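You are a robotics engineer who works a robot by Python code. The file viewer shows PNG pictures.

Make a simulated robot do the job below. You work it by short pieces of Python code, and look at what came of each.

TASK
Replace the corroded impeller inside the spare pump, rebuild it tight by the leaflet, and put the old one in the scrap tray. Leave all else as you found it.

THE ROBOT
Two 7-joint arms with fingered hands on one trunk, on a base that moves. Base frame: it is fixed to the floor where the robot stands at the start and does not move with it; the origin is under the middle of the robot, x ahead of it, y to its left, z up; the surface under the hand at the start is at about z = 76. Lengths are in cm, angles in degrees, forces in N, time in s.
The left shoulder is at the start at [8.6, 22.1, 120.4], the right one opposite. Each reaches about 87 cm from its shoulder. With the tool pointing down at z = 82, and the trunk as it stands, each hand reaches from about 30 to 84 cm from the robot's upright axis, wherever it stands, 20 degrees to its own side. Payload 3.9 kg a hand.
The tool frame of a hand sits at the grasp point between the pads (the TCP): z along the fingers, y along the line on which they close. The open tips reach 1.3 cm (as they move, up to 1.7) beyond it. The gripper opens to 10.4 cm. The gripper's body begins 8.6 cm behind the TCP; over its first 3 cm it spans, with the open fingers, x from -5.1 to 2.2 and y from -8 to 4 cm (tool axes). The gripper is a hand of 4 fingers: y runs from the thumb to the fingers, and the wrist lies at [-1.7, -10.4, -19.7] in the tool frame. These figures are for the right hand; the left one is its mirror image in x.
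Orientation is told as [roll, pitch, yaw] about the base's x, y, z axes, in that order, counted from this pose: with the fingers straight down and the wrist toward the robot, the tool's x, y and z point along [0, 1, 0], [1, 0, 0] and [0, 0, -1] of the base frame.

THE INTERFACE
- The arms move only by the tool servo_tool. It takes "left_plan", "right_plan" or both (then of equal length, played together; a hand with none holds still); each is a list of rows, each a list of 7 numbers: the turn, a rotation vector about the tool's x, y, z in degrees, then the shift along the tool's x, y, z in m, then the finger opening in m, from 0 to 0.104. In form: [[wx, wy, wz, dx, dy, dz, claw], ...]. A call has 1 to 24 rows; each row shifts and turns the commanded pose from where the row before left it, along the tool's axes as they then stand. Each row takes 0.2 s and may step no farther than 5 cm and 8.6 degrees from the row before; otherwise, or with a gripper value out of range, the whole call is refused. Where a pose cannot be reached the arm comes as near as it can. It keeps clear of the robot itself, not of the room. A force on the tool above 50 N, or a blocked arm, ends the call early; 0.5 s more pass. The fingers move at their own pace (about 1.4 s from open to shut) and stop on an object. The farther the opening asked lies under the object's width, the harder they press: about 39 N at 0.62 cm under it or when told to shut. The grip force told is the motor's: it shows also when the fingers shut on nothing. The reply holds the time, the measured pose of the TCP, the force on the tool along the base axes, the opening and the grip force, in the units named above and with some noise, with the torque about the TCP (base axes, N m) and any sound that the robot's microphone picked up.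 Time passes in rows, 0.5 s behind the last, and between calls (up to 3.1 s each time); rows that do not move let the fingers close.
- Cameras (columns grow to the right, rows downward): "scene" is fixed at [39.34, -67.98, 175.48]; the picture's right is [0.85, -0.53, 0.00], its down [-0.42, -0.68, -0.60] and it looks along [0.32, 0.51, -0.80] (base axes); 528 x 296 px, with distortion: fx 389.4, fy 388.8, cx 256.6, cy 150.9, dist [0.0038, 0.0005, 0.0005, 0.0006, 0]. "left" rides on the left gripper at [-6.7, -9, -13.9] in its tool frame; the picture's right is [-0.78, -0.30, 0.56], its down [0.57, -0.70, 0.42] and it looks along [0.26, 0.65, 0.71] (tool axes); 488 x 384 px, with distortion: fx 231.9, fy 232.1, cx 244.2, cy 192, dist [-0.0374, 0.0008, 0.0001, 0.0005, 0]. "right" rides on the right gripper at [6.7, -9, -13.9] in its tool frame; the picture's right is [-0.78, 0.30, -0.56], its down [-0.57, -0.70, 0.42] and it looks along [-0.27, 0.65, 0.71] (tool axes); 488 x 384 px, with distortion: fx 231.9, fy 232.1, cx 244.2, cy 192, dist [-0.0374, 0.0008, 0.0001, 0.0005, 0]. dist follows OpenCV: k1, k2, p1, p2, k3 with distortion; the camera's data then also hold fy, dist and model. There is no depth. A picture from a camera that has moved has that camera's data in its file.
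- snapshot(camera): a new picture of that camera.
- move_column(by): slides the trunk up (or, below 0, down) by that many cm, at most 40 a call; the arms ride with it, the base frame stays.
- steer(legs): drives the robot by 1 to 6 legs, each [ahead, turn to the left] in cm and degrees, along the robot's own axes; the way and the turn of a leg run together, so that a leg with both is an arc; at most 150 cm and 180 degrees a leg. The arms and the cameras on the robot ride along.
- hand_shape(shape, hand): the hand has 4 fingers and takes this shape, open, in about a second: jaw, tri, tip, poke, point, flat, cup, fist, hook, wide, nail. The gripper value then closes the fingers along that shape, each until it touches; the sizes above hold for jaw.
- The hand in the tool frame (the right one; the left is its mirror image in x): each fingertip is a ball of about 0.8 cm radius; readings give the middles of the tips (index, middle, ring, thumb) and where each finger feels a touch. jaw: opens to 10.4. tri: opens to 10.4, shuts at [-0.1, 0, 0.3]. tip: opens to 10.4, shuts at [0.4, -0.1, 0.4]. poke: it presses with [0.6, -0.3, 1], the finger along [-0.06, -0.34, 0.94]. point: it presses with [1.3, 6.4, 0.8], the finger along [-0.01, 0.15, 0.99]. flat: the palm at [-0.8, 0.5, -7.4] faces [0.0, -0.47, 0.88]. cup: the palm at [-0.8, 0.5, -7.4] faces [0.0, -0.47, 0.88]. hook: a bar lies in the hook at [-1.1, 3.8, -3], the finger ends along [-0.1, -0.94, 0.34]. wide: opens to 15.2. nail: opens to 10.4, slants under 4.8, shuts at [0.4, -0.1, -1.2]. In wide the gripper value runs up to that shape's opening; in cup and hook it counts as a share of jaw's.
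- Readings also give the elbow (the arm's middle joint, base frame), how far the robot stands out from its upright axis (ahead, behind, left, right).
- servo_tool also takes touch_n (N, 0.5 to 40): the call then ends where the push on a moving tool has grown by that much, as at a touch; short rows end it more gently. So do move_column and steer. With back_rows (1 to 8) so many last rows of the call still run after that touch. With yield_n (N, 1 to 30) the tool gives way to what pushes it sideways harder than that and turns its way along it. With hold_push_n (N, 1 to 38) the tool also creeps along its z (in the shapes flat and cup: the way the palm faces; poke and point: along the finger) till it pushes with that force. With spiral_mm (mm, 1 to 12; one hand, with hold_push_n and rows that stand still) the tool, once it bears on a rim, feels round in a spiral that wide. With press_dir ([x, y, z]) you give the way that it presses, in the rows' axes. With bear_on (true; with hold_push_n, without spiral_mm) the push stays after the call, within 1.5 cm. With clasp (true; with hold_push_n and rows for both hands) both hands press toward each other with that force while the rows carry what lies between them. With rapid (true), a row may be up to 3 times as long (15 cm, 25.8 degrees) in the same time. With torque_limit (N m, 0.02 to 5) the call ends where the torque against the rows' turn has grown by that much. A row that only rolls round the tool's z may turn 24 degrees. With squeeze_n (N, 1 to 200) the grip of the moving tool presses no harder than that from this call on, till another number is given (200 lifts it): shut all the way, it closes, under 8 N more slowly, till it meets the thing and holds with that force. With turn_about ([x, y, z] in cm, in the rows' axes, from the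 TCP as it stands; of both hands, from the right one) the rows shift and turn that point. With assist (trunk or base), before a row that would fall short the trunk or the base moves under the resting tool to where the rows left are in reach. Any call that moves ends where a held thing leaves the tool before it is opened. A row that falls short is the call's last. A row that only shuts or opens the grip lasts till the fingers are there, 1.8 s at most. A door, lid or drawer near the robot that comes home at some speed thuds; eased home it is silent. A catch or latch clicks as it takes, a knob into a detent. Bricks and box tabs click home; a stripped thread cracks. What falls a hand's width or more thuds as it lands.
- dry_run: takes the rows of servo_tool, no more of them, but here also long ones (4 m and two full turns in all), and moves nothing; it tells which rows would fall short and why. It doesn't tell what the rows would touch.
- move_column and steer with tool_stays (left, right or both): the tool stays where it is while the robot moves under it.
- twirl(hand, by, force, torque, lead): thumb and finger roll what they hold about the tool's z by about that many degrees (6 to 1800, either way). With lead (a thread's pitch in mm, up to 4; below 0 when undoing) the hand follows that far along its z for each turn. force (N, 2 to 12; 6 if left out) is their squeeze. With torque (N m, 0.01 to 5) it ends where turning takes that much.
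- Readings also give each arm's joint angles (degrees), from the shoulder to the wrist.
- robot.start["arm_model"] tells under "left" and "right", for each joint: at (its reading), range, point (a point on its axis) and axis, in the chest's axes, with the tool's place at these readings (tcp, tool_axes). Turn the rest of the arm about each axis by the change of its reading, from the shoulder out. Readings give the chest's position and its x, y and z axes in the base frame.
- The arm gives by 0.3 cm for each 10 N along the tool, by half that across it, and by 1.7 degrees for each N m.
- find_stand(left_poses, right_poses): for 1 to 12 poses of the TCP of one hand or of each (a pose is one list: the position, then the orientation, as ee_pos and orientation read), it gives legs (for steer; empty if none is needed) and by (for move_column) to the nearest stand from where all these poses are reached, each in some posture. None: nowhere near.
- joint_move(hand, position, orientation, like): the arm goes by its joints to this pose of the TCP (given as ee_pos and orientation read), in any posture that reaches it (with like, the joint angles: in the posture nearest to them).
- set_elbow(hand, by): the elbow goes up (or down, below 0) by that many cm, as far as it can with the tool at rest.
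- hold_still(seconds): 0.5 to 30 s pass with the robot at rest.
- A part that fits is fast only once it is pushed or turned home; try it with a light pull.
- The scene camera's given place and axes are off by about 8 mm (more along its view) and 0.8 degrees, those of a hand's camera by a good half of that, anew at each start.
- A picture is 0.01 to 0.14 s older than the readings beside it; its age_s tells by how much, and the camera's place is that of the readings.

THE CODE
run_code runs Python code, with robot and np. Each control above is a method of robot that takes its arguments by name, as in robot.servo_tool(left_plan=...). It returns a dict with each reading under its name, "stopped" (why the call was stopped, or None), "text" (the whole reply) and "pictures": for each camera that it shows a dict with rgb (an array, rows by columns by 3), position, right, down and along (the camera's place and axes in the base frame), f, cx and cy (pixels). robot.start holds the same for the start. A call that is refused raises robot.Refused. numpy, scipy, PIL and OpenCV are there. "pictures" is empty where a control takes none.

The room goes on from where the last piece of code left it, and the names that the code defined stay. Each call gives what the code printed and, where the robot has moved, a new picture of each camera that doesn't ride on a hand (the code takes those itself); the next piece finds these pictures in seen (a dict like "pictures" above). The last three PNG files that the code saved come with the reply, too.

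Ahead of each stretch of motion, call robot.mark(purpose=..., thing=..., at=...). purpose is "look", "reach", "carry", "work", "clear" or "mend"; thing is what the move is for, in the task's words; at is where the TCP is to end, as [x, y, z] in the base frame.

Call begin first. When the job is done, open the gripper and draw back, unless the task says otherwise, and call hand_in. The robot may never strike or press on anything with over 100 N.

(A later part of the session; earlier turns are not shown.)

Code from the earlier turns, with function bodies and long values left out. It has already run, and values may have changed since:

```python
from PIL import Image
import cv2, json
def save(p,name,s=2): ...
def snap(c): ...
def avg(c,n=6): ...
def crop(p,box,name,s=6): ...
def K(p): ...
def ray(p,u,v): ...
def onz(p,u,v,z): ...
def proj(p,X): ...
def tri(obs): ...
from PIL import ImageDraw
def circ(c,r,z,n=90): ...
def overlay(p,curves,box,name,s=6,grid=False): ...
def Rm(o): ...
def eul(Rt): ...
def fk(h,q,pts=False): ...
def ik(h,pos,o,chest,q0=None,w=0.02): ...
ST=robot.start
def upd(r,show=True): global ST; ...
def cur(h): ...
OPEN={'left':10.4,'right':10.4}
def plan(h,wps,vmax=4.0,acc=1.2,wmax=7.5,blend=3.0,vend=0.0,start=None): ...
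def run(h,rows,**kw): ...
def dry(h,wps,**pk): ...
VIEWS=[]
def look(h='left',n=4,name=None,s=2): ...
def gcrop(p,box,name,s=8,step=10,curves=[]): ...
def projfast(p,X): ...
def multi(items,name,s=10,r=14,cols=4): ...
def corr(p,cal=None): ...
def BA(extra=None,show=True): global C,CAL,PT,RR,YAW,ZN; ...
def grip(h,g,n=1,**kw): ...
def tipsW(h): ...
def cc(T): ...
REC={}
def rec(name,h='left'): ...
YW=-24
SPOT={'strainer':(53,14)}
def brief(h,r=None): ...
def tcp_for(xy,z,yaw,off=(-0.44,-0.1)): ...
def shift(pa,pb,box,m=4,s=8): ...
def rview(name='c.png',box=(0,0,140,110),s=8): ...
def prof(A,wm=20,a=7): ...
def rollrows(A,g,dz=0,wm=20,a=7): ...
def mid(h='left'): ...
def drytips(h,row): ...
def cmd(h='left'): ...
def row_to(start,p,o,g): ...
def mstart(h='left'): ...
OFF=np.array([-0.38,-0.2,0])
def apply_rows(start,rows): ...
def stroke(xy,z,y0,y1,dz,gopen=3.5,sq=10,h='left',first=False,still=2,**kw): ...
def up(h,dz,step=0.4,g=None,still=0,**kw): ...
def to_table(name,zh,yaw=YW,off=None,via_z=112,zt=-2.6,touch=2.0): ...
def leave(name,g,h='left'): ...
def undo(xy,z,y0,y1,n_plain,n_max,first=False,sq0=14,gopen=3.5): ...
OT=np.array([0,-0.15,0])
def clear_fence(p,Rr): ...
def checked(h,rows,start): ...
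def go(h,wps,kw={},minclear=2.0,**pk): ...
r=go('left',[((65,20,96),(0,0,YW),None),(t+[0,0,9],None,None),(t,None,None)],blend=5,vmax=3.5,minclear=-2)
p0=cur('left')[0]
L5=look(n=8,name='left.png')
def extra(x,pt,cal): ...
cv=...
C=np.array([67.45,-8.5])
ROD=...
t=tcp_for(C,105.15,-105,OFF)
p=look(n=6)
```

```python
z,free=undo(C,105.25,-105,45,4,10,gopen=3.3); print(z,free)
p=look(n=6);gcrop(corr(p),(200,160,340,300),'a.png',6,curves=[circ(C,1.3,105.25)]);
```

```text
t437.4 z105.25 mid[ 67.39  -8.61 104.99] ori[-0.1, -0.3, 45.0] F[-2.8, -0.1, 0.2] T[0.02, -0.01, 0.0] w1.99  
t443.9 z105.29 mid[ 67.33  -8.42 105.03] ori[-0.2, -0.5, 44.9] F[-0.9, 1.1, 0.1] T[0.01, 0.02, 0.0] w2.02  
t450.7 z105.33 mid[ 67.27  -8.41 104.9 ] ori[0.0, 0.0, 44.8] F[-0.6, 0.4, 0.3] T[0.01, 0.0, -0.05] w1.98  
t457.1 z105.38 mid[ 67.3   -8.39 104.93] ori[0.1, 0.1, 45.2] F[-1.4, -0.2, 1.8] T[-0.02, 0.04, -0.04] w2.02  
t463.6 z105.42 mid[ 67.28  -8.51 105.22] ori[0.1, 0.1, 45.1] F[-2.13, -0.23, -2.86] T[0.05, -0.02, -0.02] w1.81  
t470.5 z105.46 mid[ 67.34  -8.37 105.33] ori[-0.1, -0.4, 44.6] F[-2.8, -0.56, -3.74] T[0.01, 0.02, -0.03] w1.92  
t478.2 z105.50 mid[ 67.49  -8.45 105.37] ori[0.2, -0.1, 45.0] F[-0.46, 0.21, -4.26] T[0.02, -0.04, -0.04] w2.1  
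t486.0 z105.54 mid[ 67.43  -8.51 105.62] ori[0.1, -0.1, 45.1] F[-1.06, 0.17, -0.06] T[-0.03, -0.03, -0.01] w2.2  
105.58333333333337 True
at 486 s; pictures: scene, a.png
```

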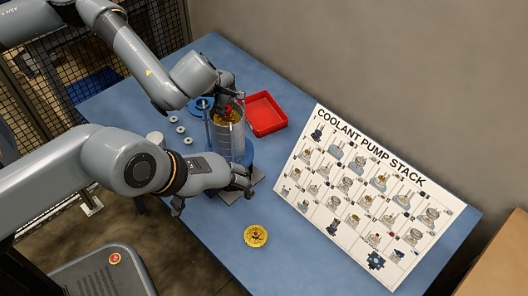

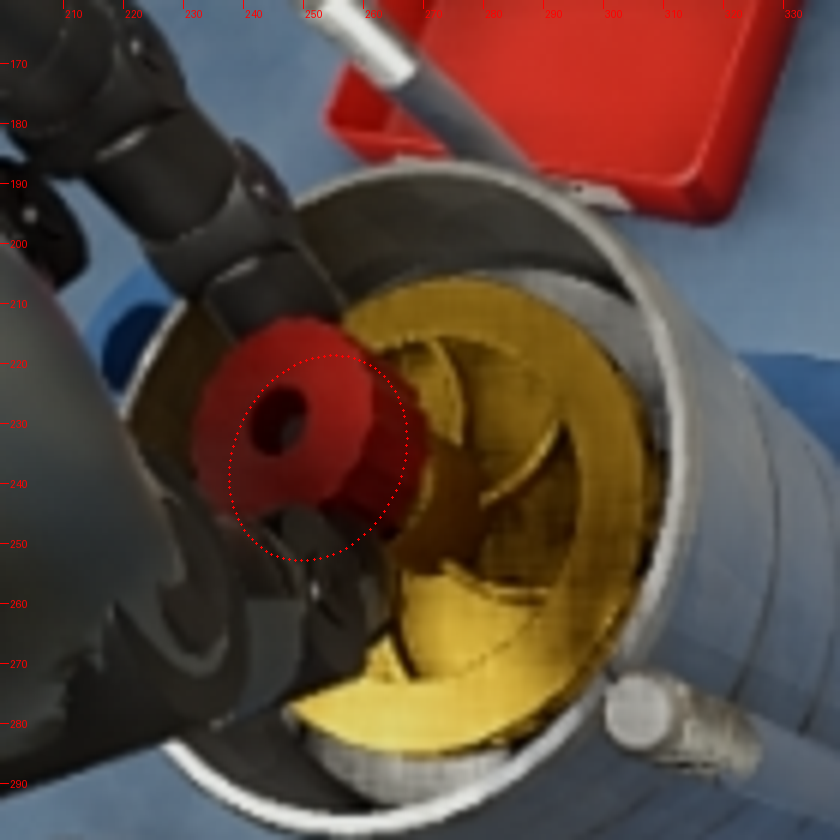

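```python
rec('red_free'); SPOT['red']=(69.5,9)
def to_table(name,zh,yaw=YW,off=None,via_z=112,zt=-2.6,touch=2.0,h='left'):
    off=OFF if off is None else off
    t=tcp_for(SPOT[name],zh,yaw,off); p,_=cur('left'); vz=max(via_z,p[2])
    r=go('left',[((p[0],p[1],vz),None,None),((max(66,0.4*p[0]+0.6*t[0]),max(6,0.4*p[1]+0.6*t[1]),vz-2),(0,0,yaw),None),(t+[0,0,10],None,None),(t,None,None)],blend=6,vmax=4.6)
    if r['stopped']: return r
    look()
    r=up('left',zt,0.2,touch_n=touch); look(); rec(name+'_table'); return r
robot.mark(purpose='carry',thing='red shaft nut',at=list(tcp_for(SPOT['red'],77.5,YW,OFF)))
r=up('left',2.0,0.5,touch_n=5)
if not r['stopped']:
    p=look(n=6);rec('red_held');gcrop(corr(p),(200,160,340,300),'b.png',6)
    to_table('red',78.6,via_z=112,zt=-1.6,touch=2.5)
    gcrop(corr(VIEWS[-1]),(200,160,340,300),'a.png',6)
rview();
```

```text
t487.2 pos[67.35, -8.16, 107.85] ori[0.2, 0.0, 45.1] F[0.0, 0.2, -0.3] T[0.0, -0.03, -0.01] w2.2 gf10.2 tips[[-0.78, 1.59, 0.36], [1.13, -0.29, -5.78], [3.03, -0.42, -6.35], [0.04, -1.97, 0.18]] touch[[-0.69, 1.04, 0.41], None, None, [-0.01, -1.36, 0.17]] q[104.1, 21.0, -83.9, 83.6, 76.1, -103.7, 125.1]
  extra {'stops so far': 1}
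 t491.6 pos[69.88, 9.38, 78.71] ori[0.1, 0.0, -24.1] F[0.2, 0.0, 0.3] T[-0.03, 0.04, -0.01] w2.2 gf10.0 tips[[-0.78, 1.59, 0.36], [1.13, -0.29, -5.78], [3.03, -0.42, -6.35], [0.04, -1.97, 0.18]] touch[[-0.68, 1.03, 0.46], None, None, [-0.1, -1.26, 0.2]] q[62.2, 51.6, -92.9, 95.8, 32.7, -35.3, 66.5]
  extra {'stops so far': 1}
 t493.9 pos[69.81, 9.17, 77.27] ori[0.1, 0.0, -24.1] F[0.1, -0.4, 0.9] T[-0.05, 0.04, 0.0] w2.2 gf10.0 tips[[-0.78, 1.59, 0.36], [1.13, -0.29, -5.78], [3.03, -0.42, -6.35], [0.04, -1.97, 0.18]] touch[[-0.84, 1.13, 0.39], None, None, [-0.1, -1.28, 0.15]] q[60.5, 50.0, -92.6, 93.5, 31.1, -34.4, 66.8]
  STOP: stopped in row 8 (left hand): the force on the tool changed by as much as was asked; the commanded pose now lies on the row's line, as far along as the tool got
  extra {'stops so far': 1}
at 494 s; pictures: scene, b.png, a.png, c.png
```

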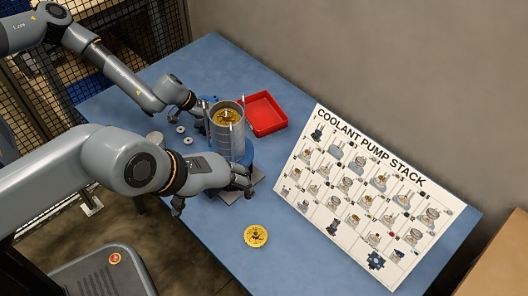

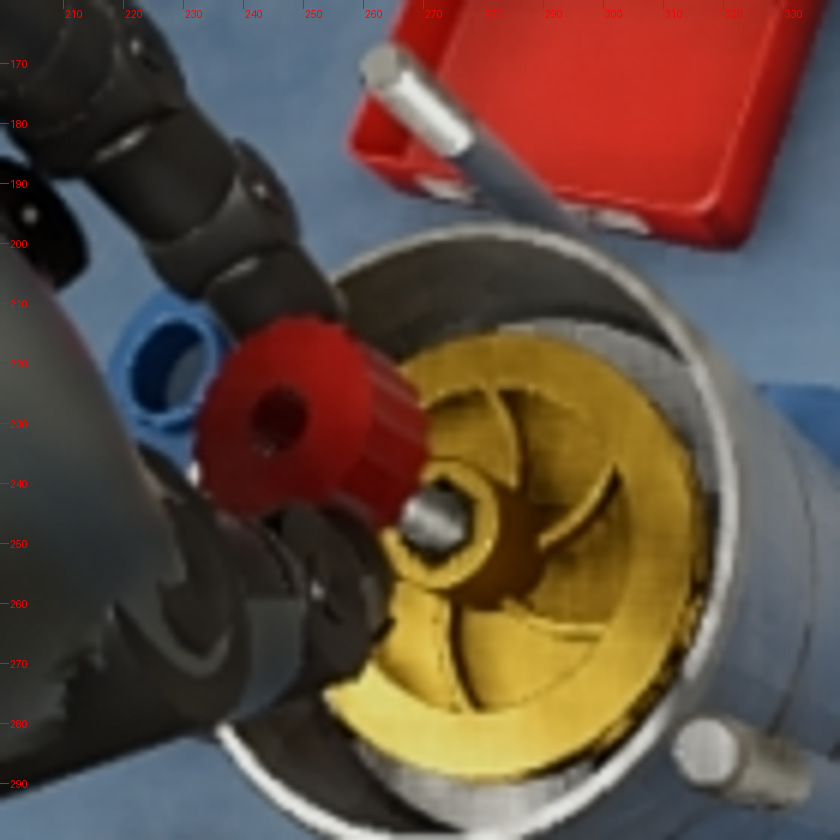

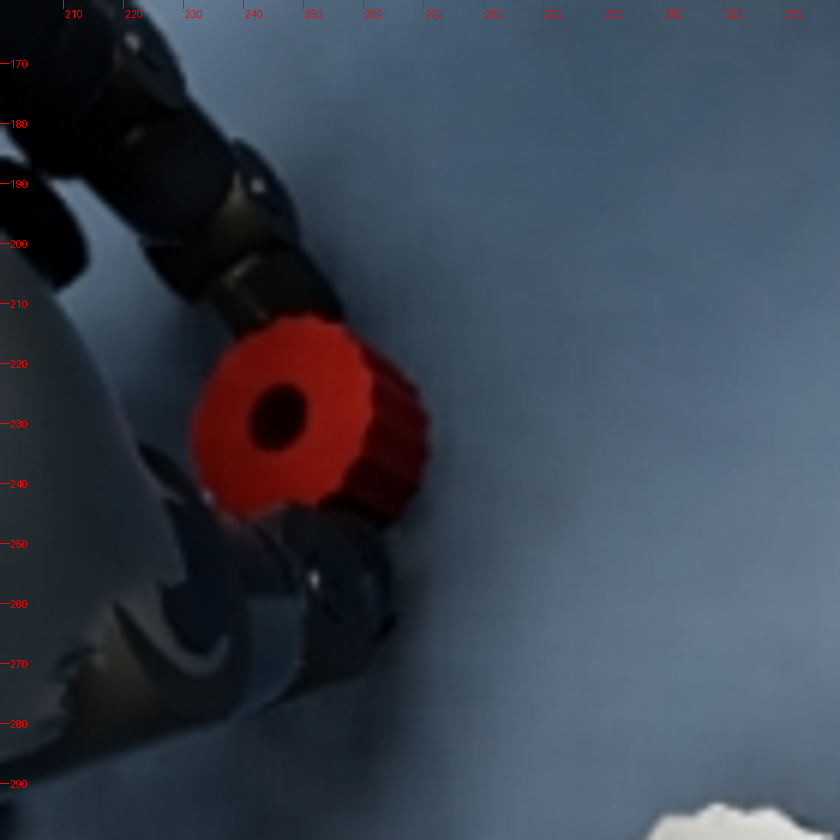

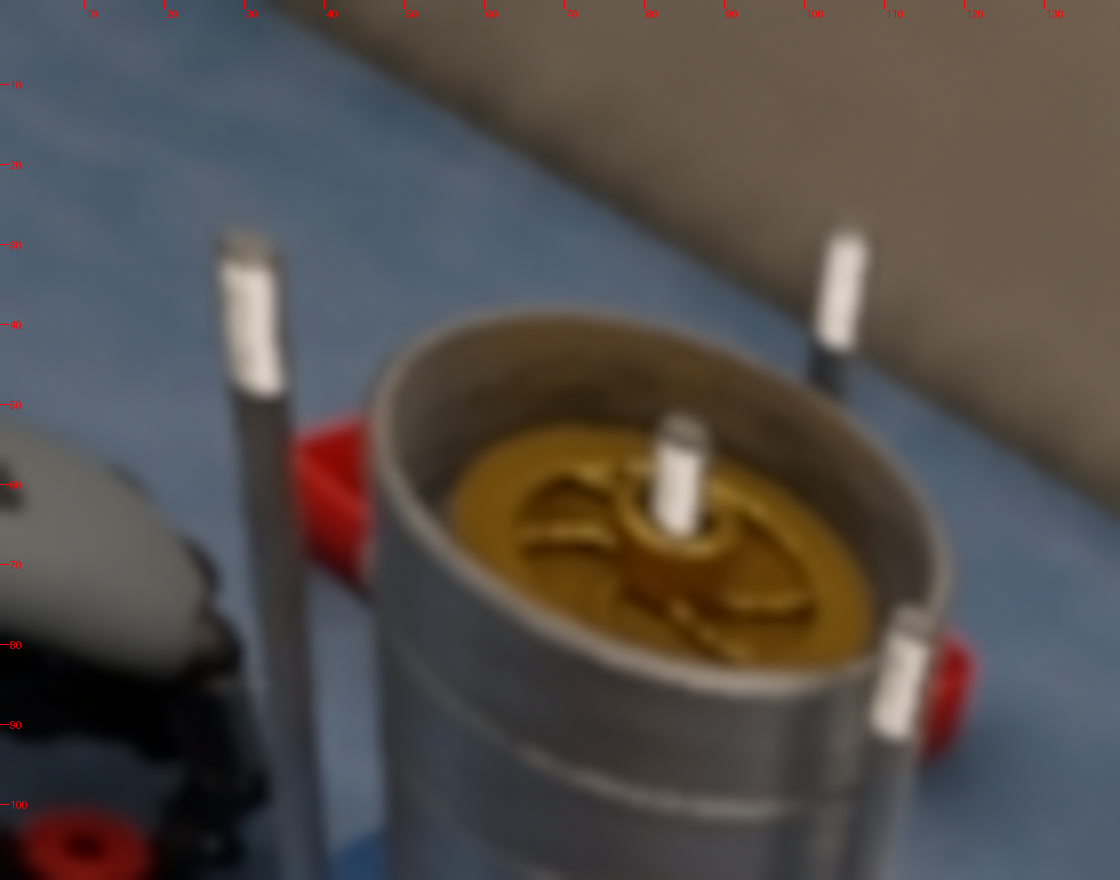

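```python
leave('red shaft nut',4.0); look(); rec('red_left')
t=tcp_for(C,103.9,YW,OFF)
robot.mark(purpose='reach',thing='top impeller',at=list(t))
p0=cur('left')[0]
go('left',[(p0+[0,0,10],None,None),((69,7,112),None,3.4),(t+[0,0,8],(0,0,YW),3.4),(t+[0,0,4.5],None,None)],blend=5,vmax=4.6)
L6=look(n=10)
def topview(p,c,z,half=4.6,s=100,name=None,rings=(),ang=None):
    n=int(2*half*s); a=np.linspace(half,-half,n)
    X=np.stack([c[0]+a[:,None]+0*a[None,:],c[1]+a[None,:]+0*a[:,None],np.full((n,n),z)],-1)
    m=projfast(corr(p),X).astype(np.float32)
    arr=cv2.remap(np.array(p['rgb'],np.float32),m[...,0],m[...,1],cv2.INTER_CUBIC)
    im=Image.fromarray(np.clip(arr,0,255).astype(np.uint8)); d=ImageDraw.Draw(im); o=n/2
    for r in rings:
        for tt in np.linspace(0,2*np.pi,72,endpoint=False): d.ellipse([o+r*s*np.cos(tt)-1,o+r*s*np.sin(tt)-1,o+r*s*np.cos(tt)+1,o+r*s*np.sin(tt)+1],fill='cyan')
    for A in range(0,360,30):
        x,y=-np.sin(np.radians(A)),-np.cos(np.radians(A)); d.line([o+x*o*.9,o+y*o*.9,o+x*o*.97,o+y*o*.97],fill='red'); d.text((o+x*o*.85-6,o+y*o*.85-5),str(A),fill='red')
    d.line([o-5,o,o+5,o],fill='red');d.line([o,o-5,o,o+5],fill='red')
    if name: im.save(name)
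    return im
def side(ims,name):
    o=Image.new('RGB',(sum(i.width for i in ims),max(i.height for i in ims)));x=0
    for i in ims:o.paste(i,(x,0));x+=i.width
    o.save(name)
cv=[circ(C,4.35,104.35),circ(C,.95,103.8),circ(C,.95,102.7),circ(C,3.25,102.7),circ(C,2.35,102.7),circ(C,.27,105.63)]
gcrop(corr(L6),(215,190,350,325),'a.png',9,curves=cv)
side([topview(L6,C,102.7,3.8,rings=(0.95,2.35,3.25)),topview(REC['red_held']['view'],C,102.7,3.8,rings=(0.95,2.35,3.25))],'b.png')
side([topview(L6,C,103.8,1.5,250,rings=(0.95,)),topview(REC['red_held']['view'],C,103.8,1.5,250,rings=(0.95,))],'c.png')
```

```text
t495.4 pos[69.81, 9.19, 77.26] ori[0.1, 0.0, -24.1] F[-0.28, 0.15, 0.71] T[0.03, 0.01, 0.0] w4.54 gf10.1 tips[[-0.99, 3.07, 0.39], [1.15, -0.34, -4.6], [3.09, -0.69, -5.46], [0.06, -2.85, 0.31]] touch[None, None, None, [-0.54, -3.18, 1.31]] q[60.5, 50.0, -92.6, 93.5, 31.1, -34.4, 66.8]
  extra {'stops so far': 1}
 t496.2 pos[69.8, 9.13, 77.32] ori[0.1, 0.0, -24.1] F[0.2, 0.4, 1.1] T[-0.02, -0.01, 0.01] w3.64 gf0.1 tips[[-0.91, 2.68, 0.5], [1.15, -0.34, -4.6], [3.09, -0.69, -5.46], [0.04, -2.97, 0.29]] touch[[-1.41, 2.78, 1.33], None, None, [-0.33, -3.36, 1.3]] q[60.4, 50.0, -92.4, 93.5, 31.1, -34.5, 66.7]
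  STOP: stopped in row 2 (left hand): the held thing left the tool; the commanded pose is now the measured one
  extra {'stops so far': 1}
at 496 s; pictures: scene, a.png, b.png, c.png
```

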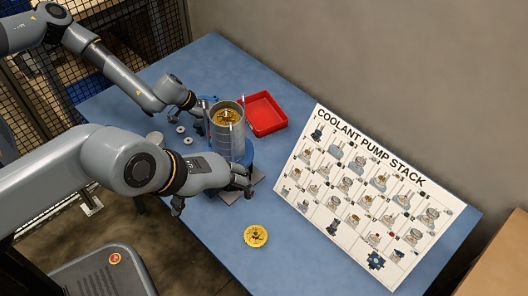

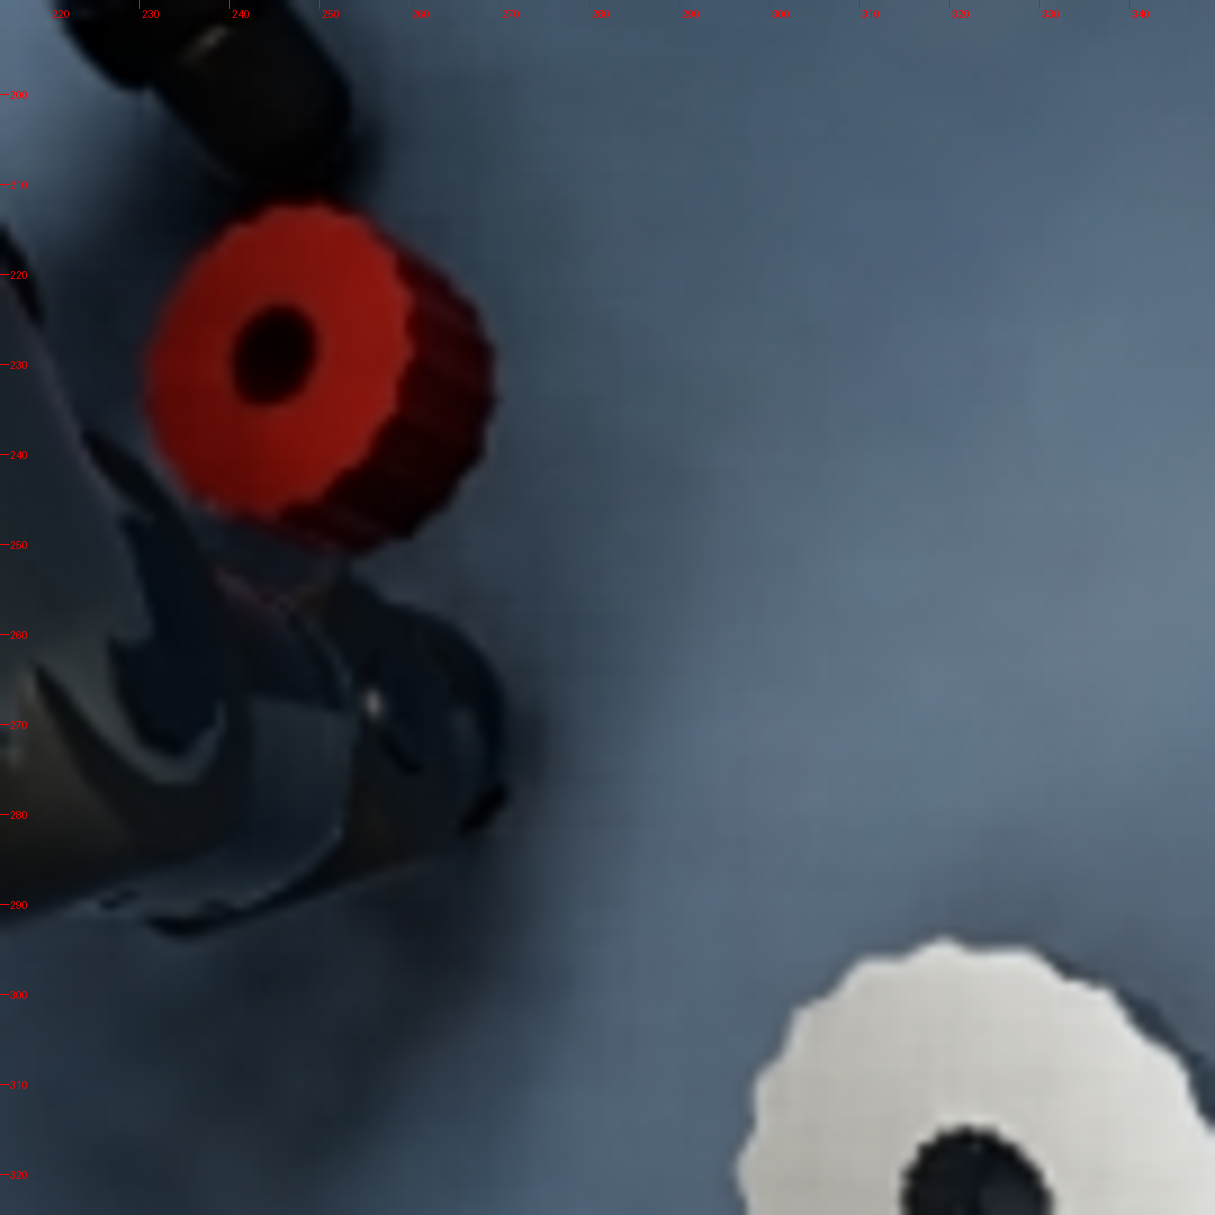

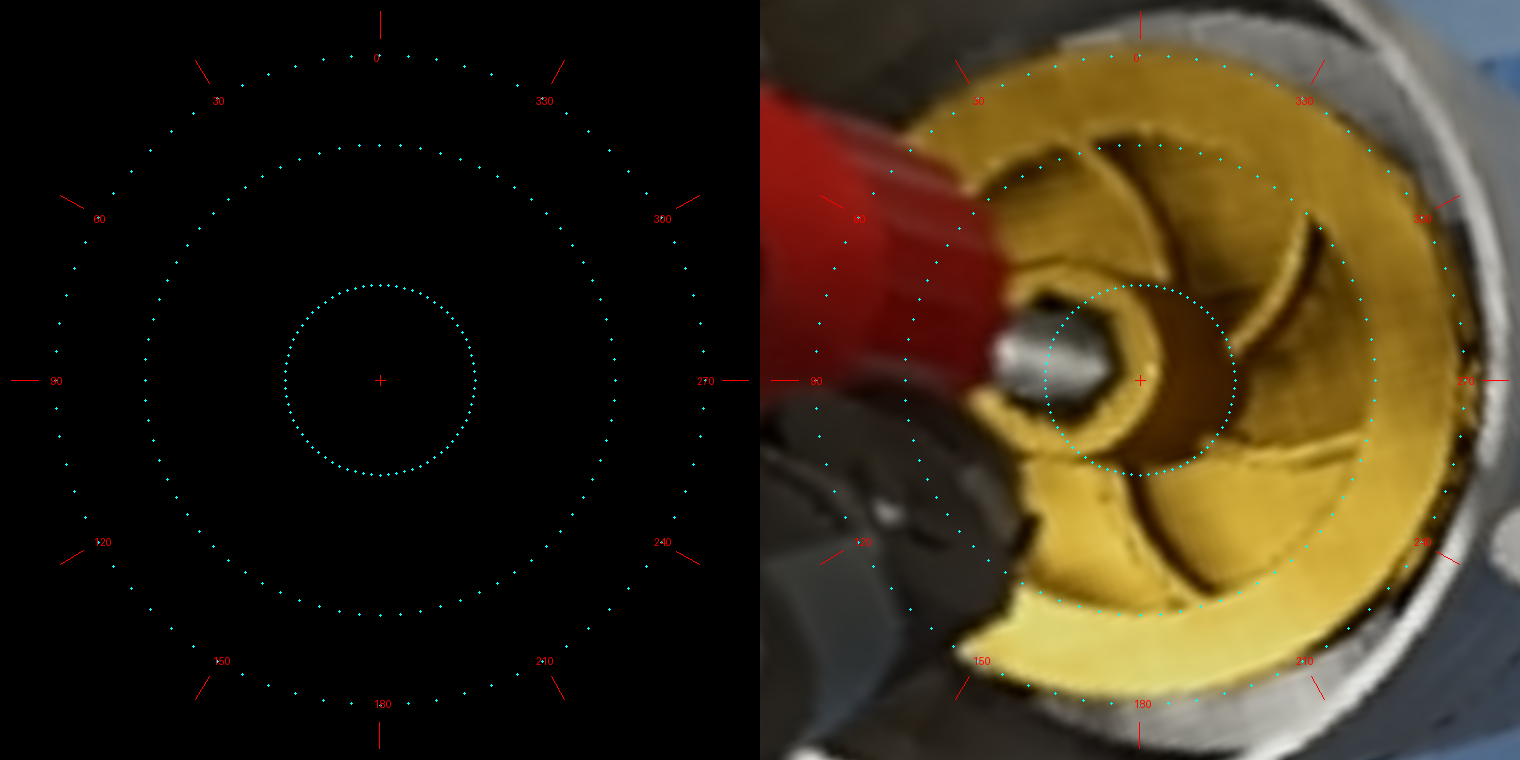

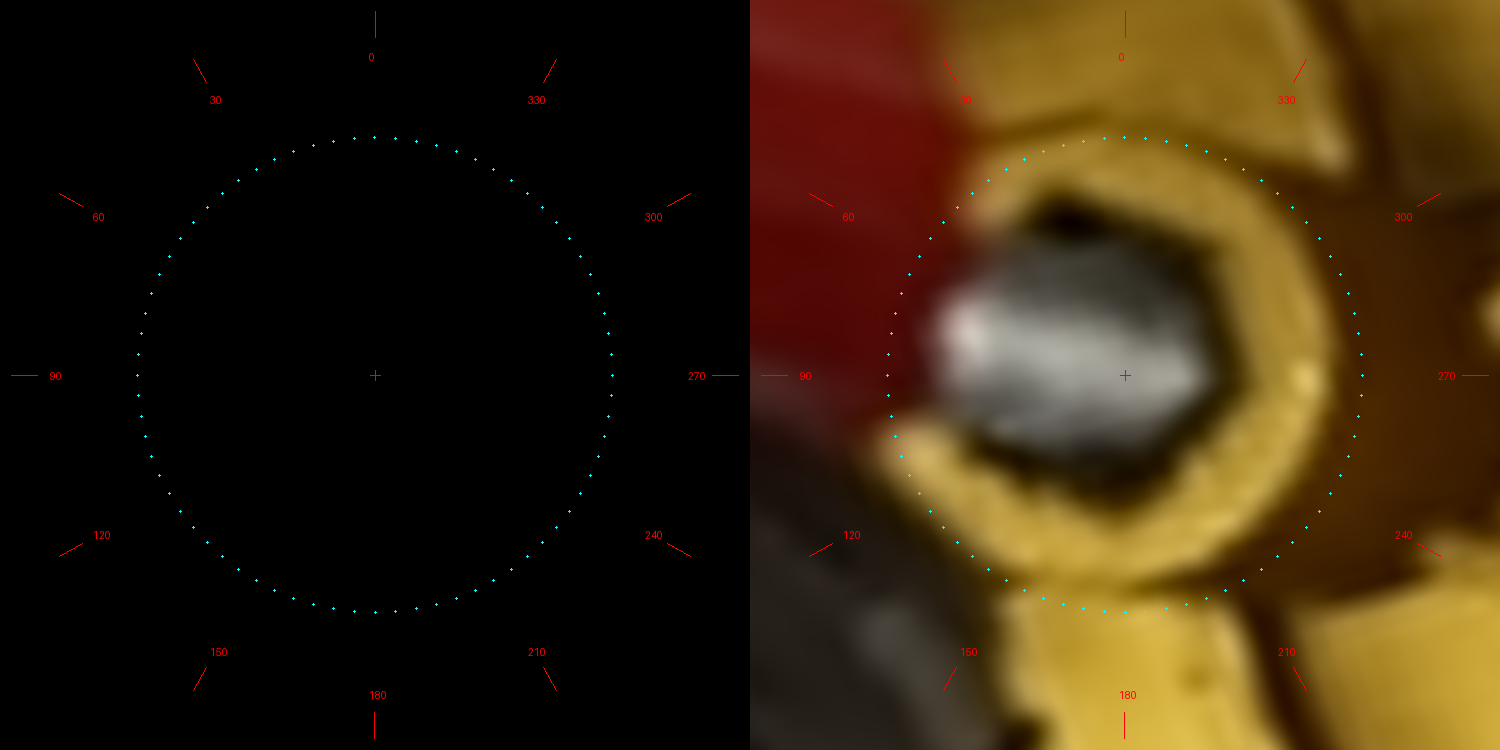

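```python
OPEN['left']=4.2
p0=cur('left')[0]
go('left',[(p0+[0,0,10],None,None),((69,7,112),None,3.4),(t+[0,0,8],(0,0,YW),3.4),(t+[0,0,4.5],None,None)],blend=5,vmax=4.6)
L6=look(n=10)
cv=[circ(C,4.35,104.35),circ(C,.95,103.9),circ(C,.95,102.7),circ(C,3.25,102.7),circ(C,2.35,102.7),circ(C,.27,105.63)]
gcrop(corr(L6),(215,190,350,325),'a.png',9,curves=cv)
side([topview(L6,C,102.7,3.8,rings=(0.95,2.35,3.25)),topview(L6,C,103.9,1.52,250,rings=(0.95,))],'b.png')
```

```text
t499.7 pos[67.84, -8.21, 108.44] ori[0.2, 0.0, -24.1] F[0.5, -0.5, -0.5] T[0.02, 0.0, -0.02] w3.35 gf0.0 tips[[-0.94, 2.41, 0.38], [1.15, -0.34, -4.6], [3.09, -0.69, -5.46], [0.0, -2.59, 0.27]] touchNone q[97.6, 42.8, -82.3, 103.7, 68.9, -63.4, 65.6]
  extra {'stops so far': 1}
at 500 s; pictures: scene, a.png, b.png
```

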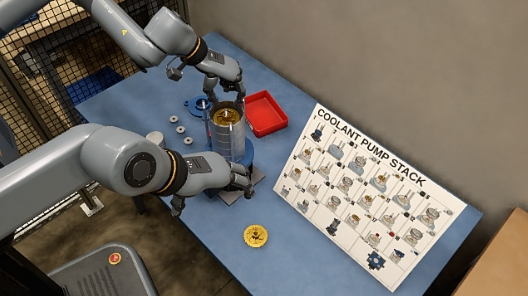

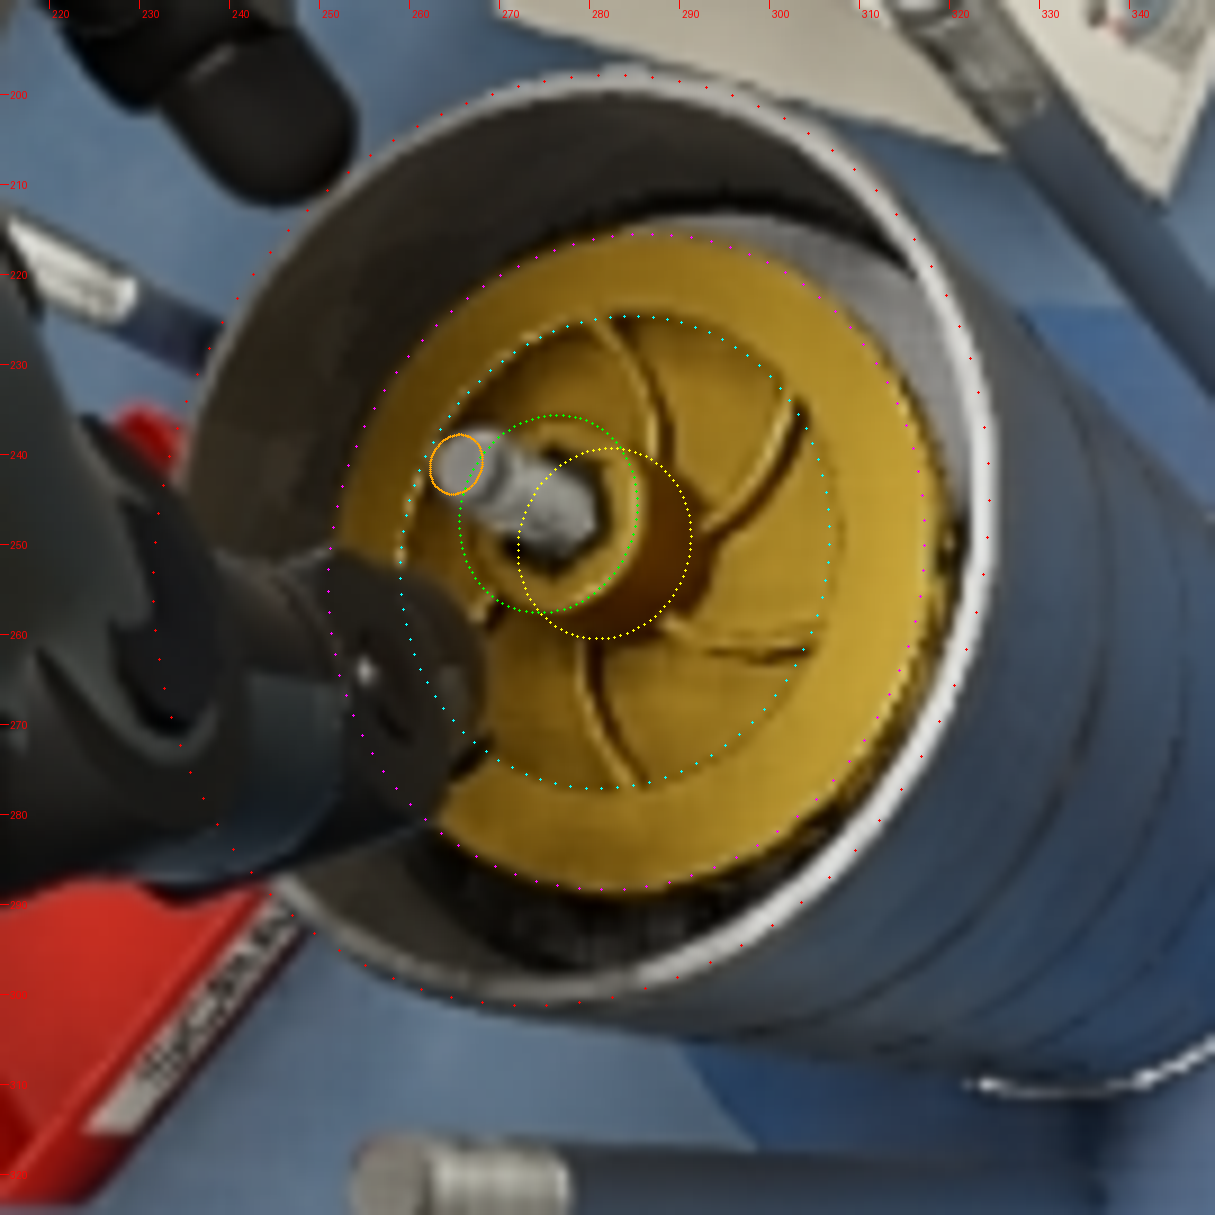

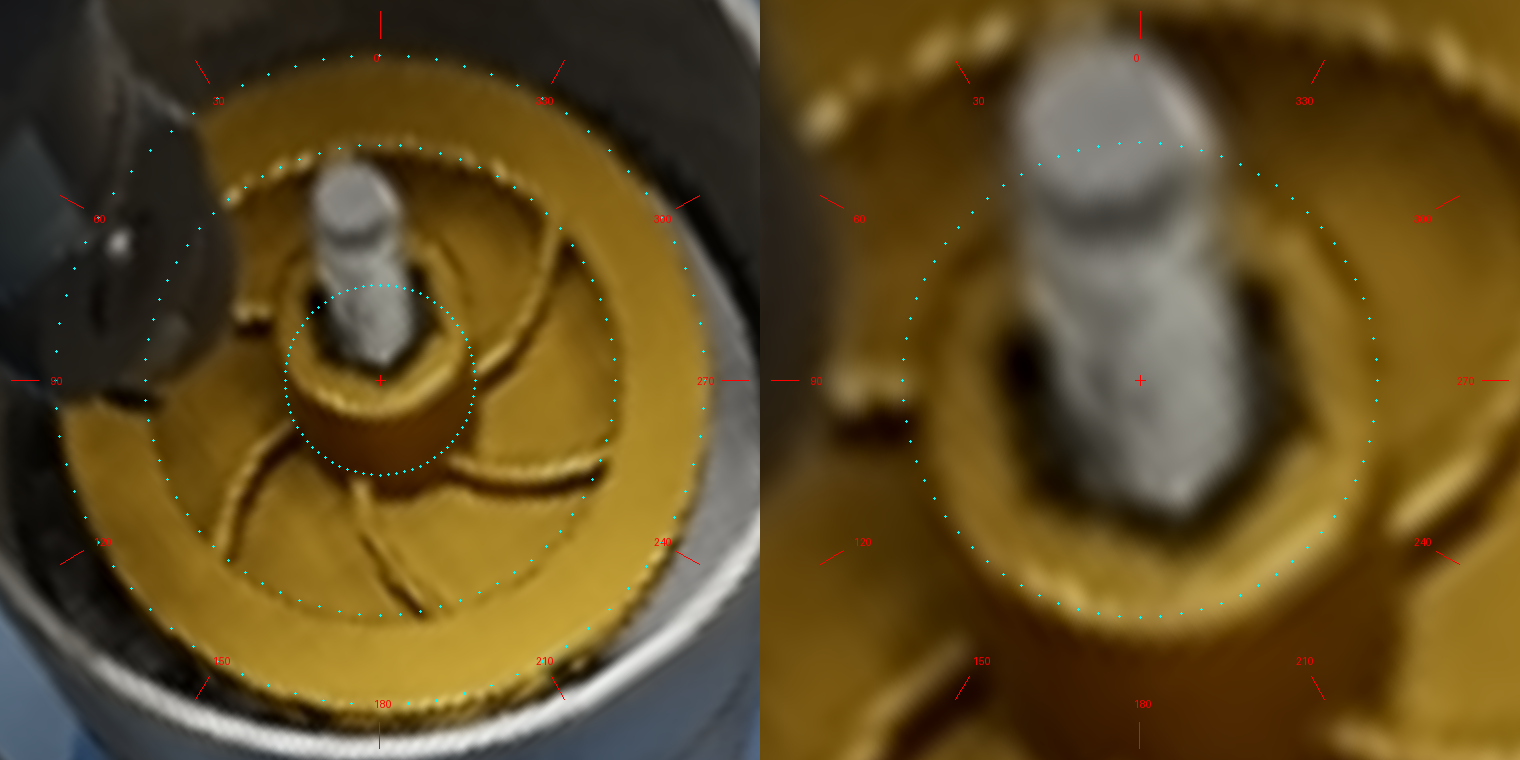

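```python
def brief(h,r=None):
    r=r or ST
    g=lambda k:r.get(h+'_'+k)
    print(f" t{r['time']} pos{g('ee_pos')} ori{g('orientation')} F{g('mean force') or g('wrist_force')} T{g('wrist_torque')} w{g('grip_width')} gf{g('gripper_force')} tips{[g('fingertips')[i] for i in ((0,3) if g('shape') in('tip','nail') else (0,1,3))]} touch{g('touch')} elbow{g('elbow')}")
    if r['stopped']: print('  STOP:',r['stopped'][:110])
    known=set(robot.start.keys())
    ex={k:v for k,v in r.items() if k not in known and not k.startswith(('left_','right_','stopped','left joints','right joints','stops so far'))}
    if ex: print('  extra',ex)
    lines=[l for l in r['text'].split('\n') if l.split(':')[0] not in r]
    if lines: print('  ',lines)
OH=np.array([-0.37,-0.15,0])
t=tcp_for(C,104.6,YW,OH)
go('left',[(t,(0,0,YW),2.8)],vmax=1.2,acc=0.5)
up('left',-1.1,0.15,touch_n=2.0)
print(tipsW('left').round(2),mid())
p=look(n=4);gcrop(corr(p),(200,160,340,300),'a.png',6);rview();
```

```text
t501.1 pos[67.86, -7.98, 104.6] ori[0.1, 0.0, -24.1] F[-0.1, -1.1, -0.1] T[-0.01, 0.02, 0.01] w2.89 gf0.0 tips[[-0.93, 2.15, 0.37], [0.05, -2.31, 0.33]] touchNone elbow[45.37, 29.67, 126.88]
 t502.9 pos[67.82, -8.11, 104.04] ori[0.1, 0.0, -24.1] F[0.3, -0.4, 1.0] T[0.0, 0.0, -0.02] w2.9 gf0.1 tips[[-0.93, 2.15, 0.37], [0.05, -2.31, 0.33]] touch[None, None, None, [-0.41, -2.74, 1.33]] elbow[45.2, 29.94, 126.69]
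  STOP: stopped in row 6 (left hand): the force on the tool changed by as much as was asked; the commanded pose now li
[[ 69.4   -9.84 103.67]
 [ 67.97  -7.01 108.53]
 [ 68.45  -5.02 109.51]
 [ 65.73  -7.12 103.71]] [ 67.48226783  -8.37521037 104.03933678]
at 503 s; pictures: scene, a.png, c.png
```

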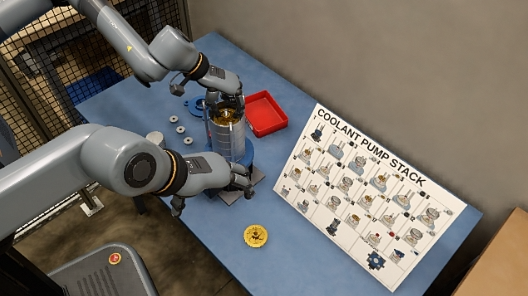

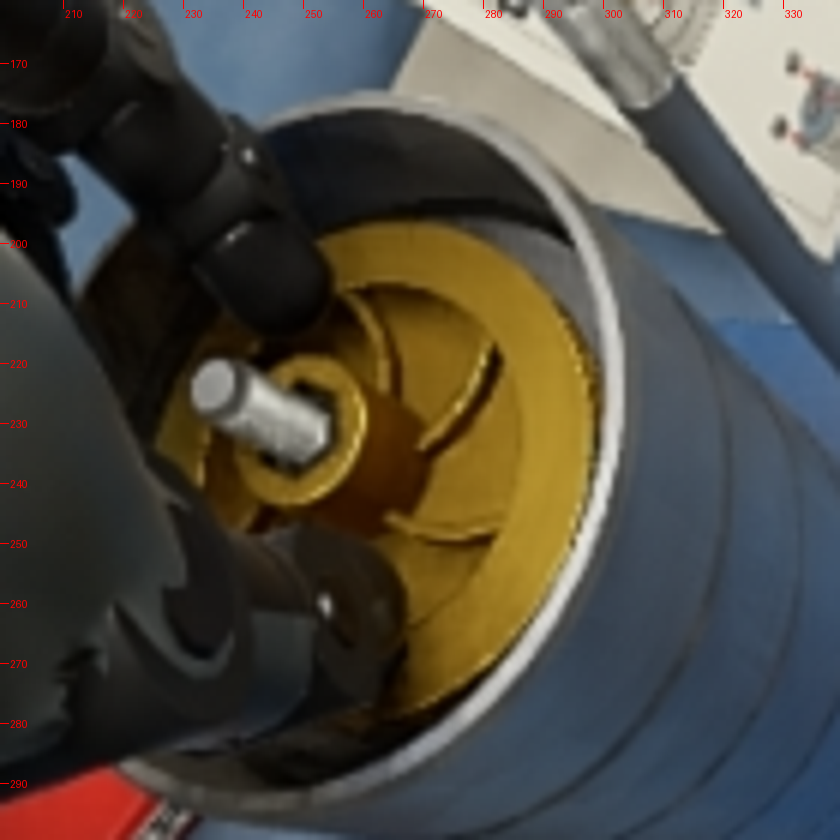

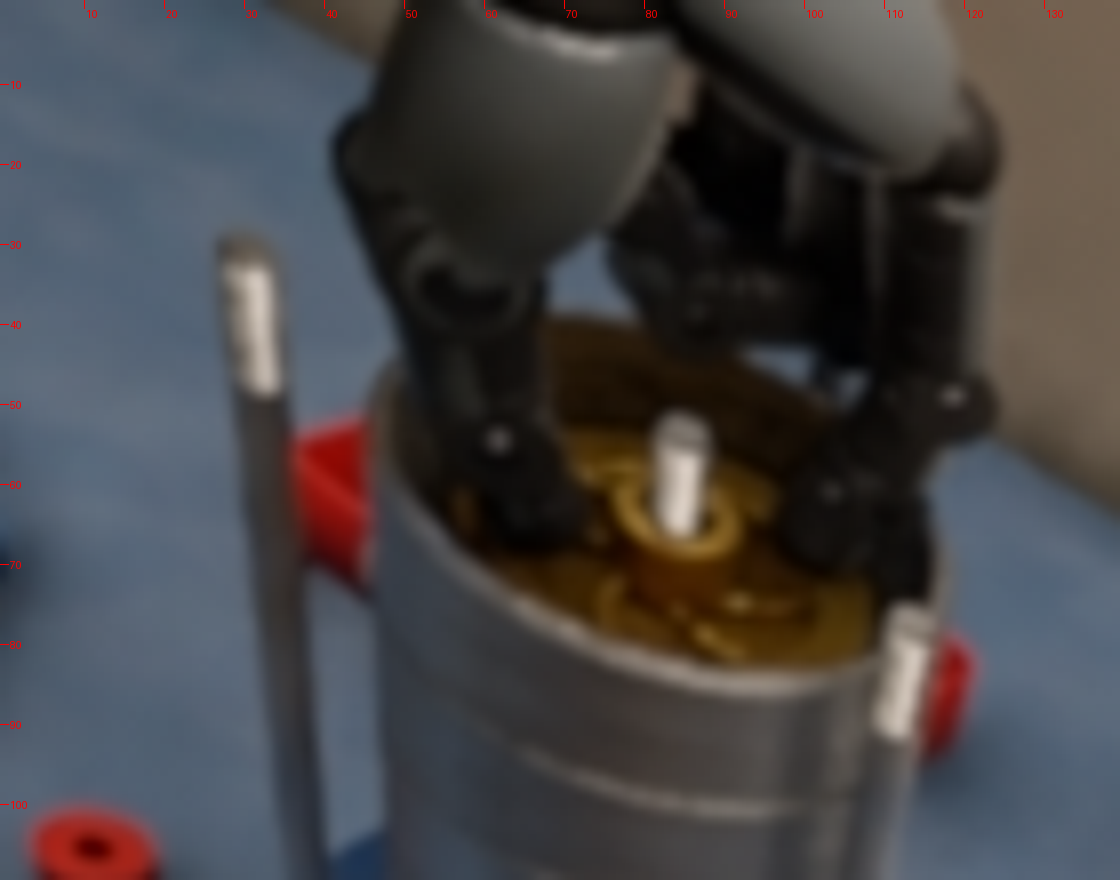

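```python
t=tcp_for(C,104.08,YW,OH)
run('left',[row_to(cmd(),t,(0,0,YW),2.05),[0,0,0,0,0,0,0.0205]])
up('left',-0.5,0.1,touch_n=2.0)
grip('left',0,3,squeeze_n=12)
T=tipsW('left');print(((T[0]+T[3])/2).round(2))
p=look(n=6);rec('imp5_pump');gcrop(corr(p),(200,160,340,300),'a.png',6);rview();
```

```text
t504.0 pos[67.79, -8.14, 104.01] ori[0.1, 0.1, -24.1] F[-3.3, 1.5, 0.2] T[0.0, -0.01, 0.0] w2.08 gf6.4 tips[[-0.86, 1.28, 0.29], [-0.03, -1.57, 0.21]] touch[[-0.75, 0.7, 0.29], None, None, [0.11, -1.09, 0.16]] elbow[44.92, 29.76, 126.8]
 t505.1 pos[67.81, -8.13, 104.03] ori[0.1, 0.0, -24.1] F[0.5, 0.1, 0.4] T[0.0, 0.02, 0.0] w2.24 gf0.0 tips[[-0.88, 1.75, 0.43], [0.04, -1.86, 0.29]] touch[None, None, None, [-0.26, -2.17, 1.24]] elbow[44.87, 30.19, 126.82]
  STOP: stopped in row 3 (left hand): the force on the tool changed by as much as was asked; the commanded pose now li
 t506.8 pos[67.69, -8.14, 104.01] ori[0.1, 0.1, -23.8] F[-1.61, 0.6, 0.65] T[0.0, 0.01, 0.07] w1.47 gf11.9 tips[[-0.72, 1.2, 0.32], [0.0, -1.45, 0.38]] touch[[-0.77, 0.85, 0.4], None, None, [-0.05, -0.94, 0.37]] elbow[44.87, 30.19, 126.82]
[ 67.43  -8.42 103.66]
at 507 s; pictures: scene, a.png, c.png
```

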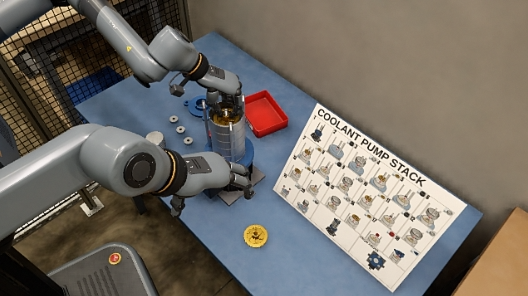

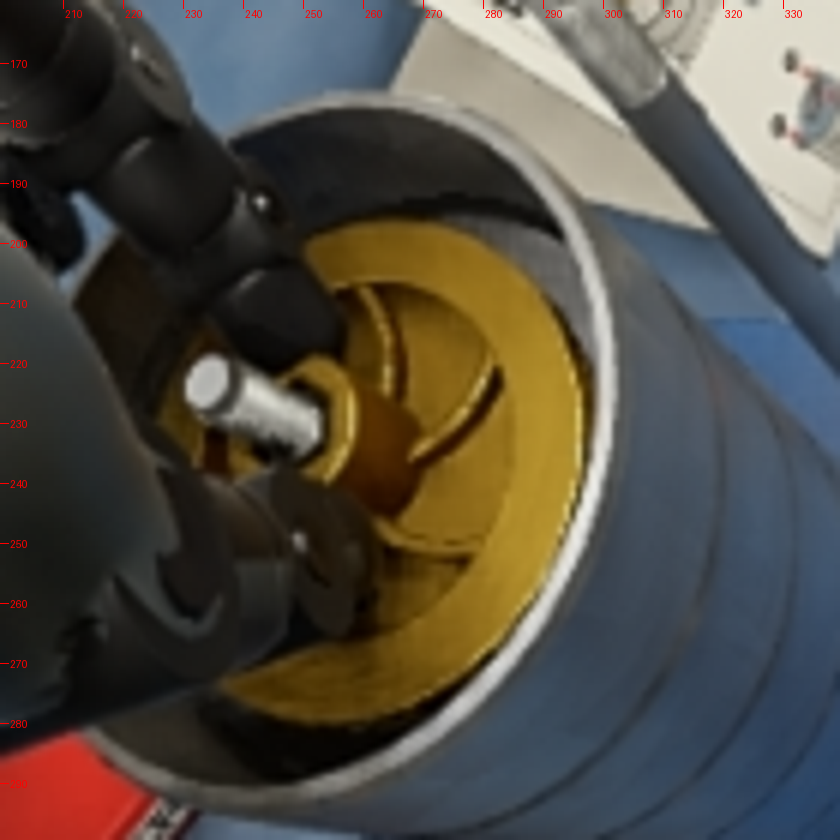

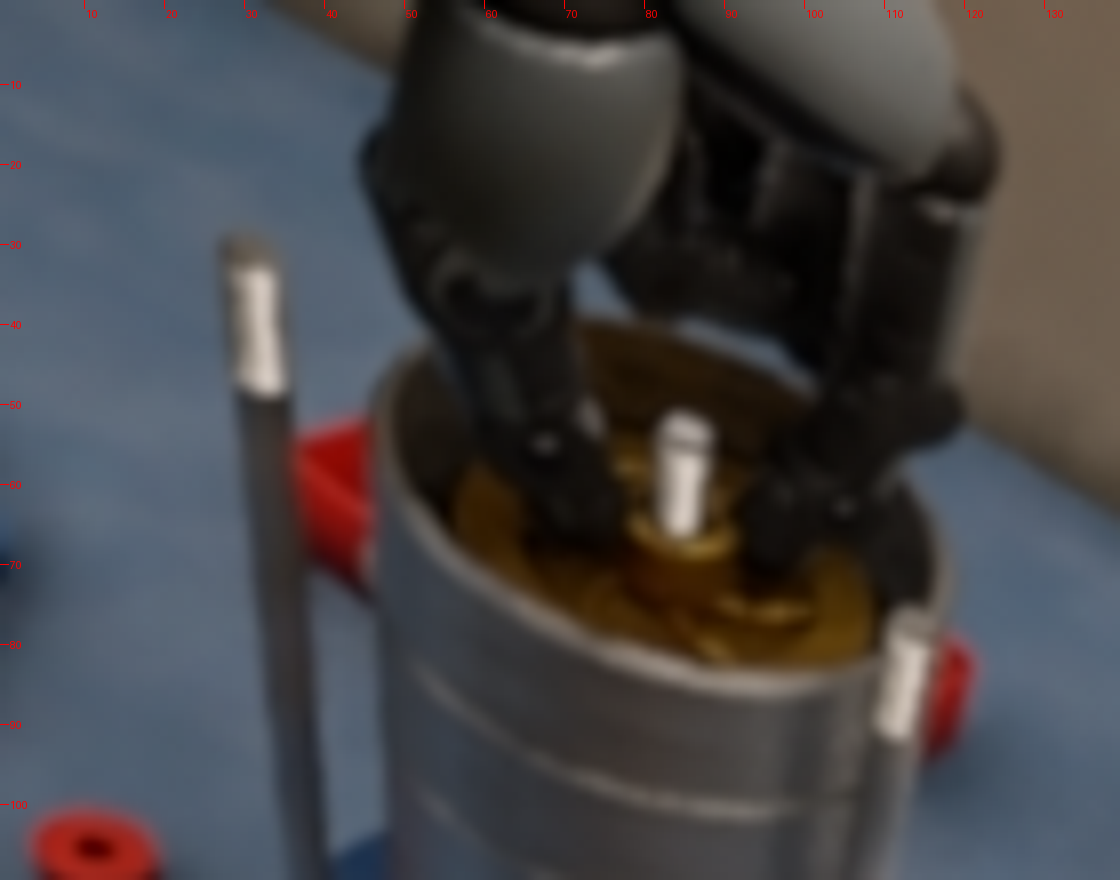

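```python
robot.mark(purpose='carry',thing='top impeller',at=[63,28,78])
up('left',4.6,0.4,touch_n=6,still=2)
p=look(n=6);rec('imp5_held');gcrop(corr(p),(200,160,340,300),'a.png',6);rview();
```

```text
t508.0 pos[67.77, -8.08, 104.26] ori[0.2, 0.5, -23.7] F[-1.2, -0.2, -0.2] T[0.0, 0.01, 0.09] w1.44 gf12.1 tips[[-0.72, 1.2, 0.32], [0.15, -1.54, 0.29]] touch[[-0.81, 0.76, 0.38], None, None, [-0.06, -0.88, 0.25]] elbow[44.94, 29.65, 127.13]
  STOP: stopped in row 3 (left hand): the force on the tool changed by as much as was asked; the commanded pose now li
at 508 s; pictures: scene, a.png, c.png
```

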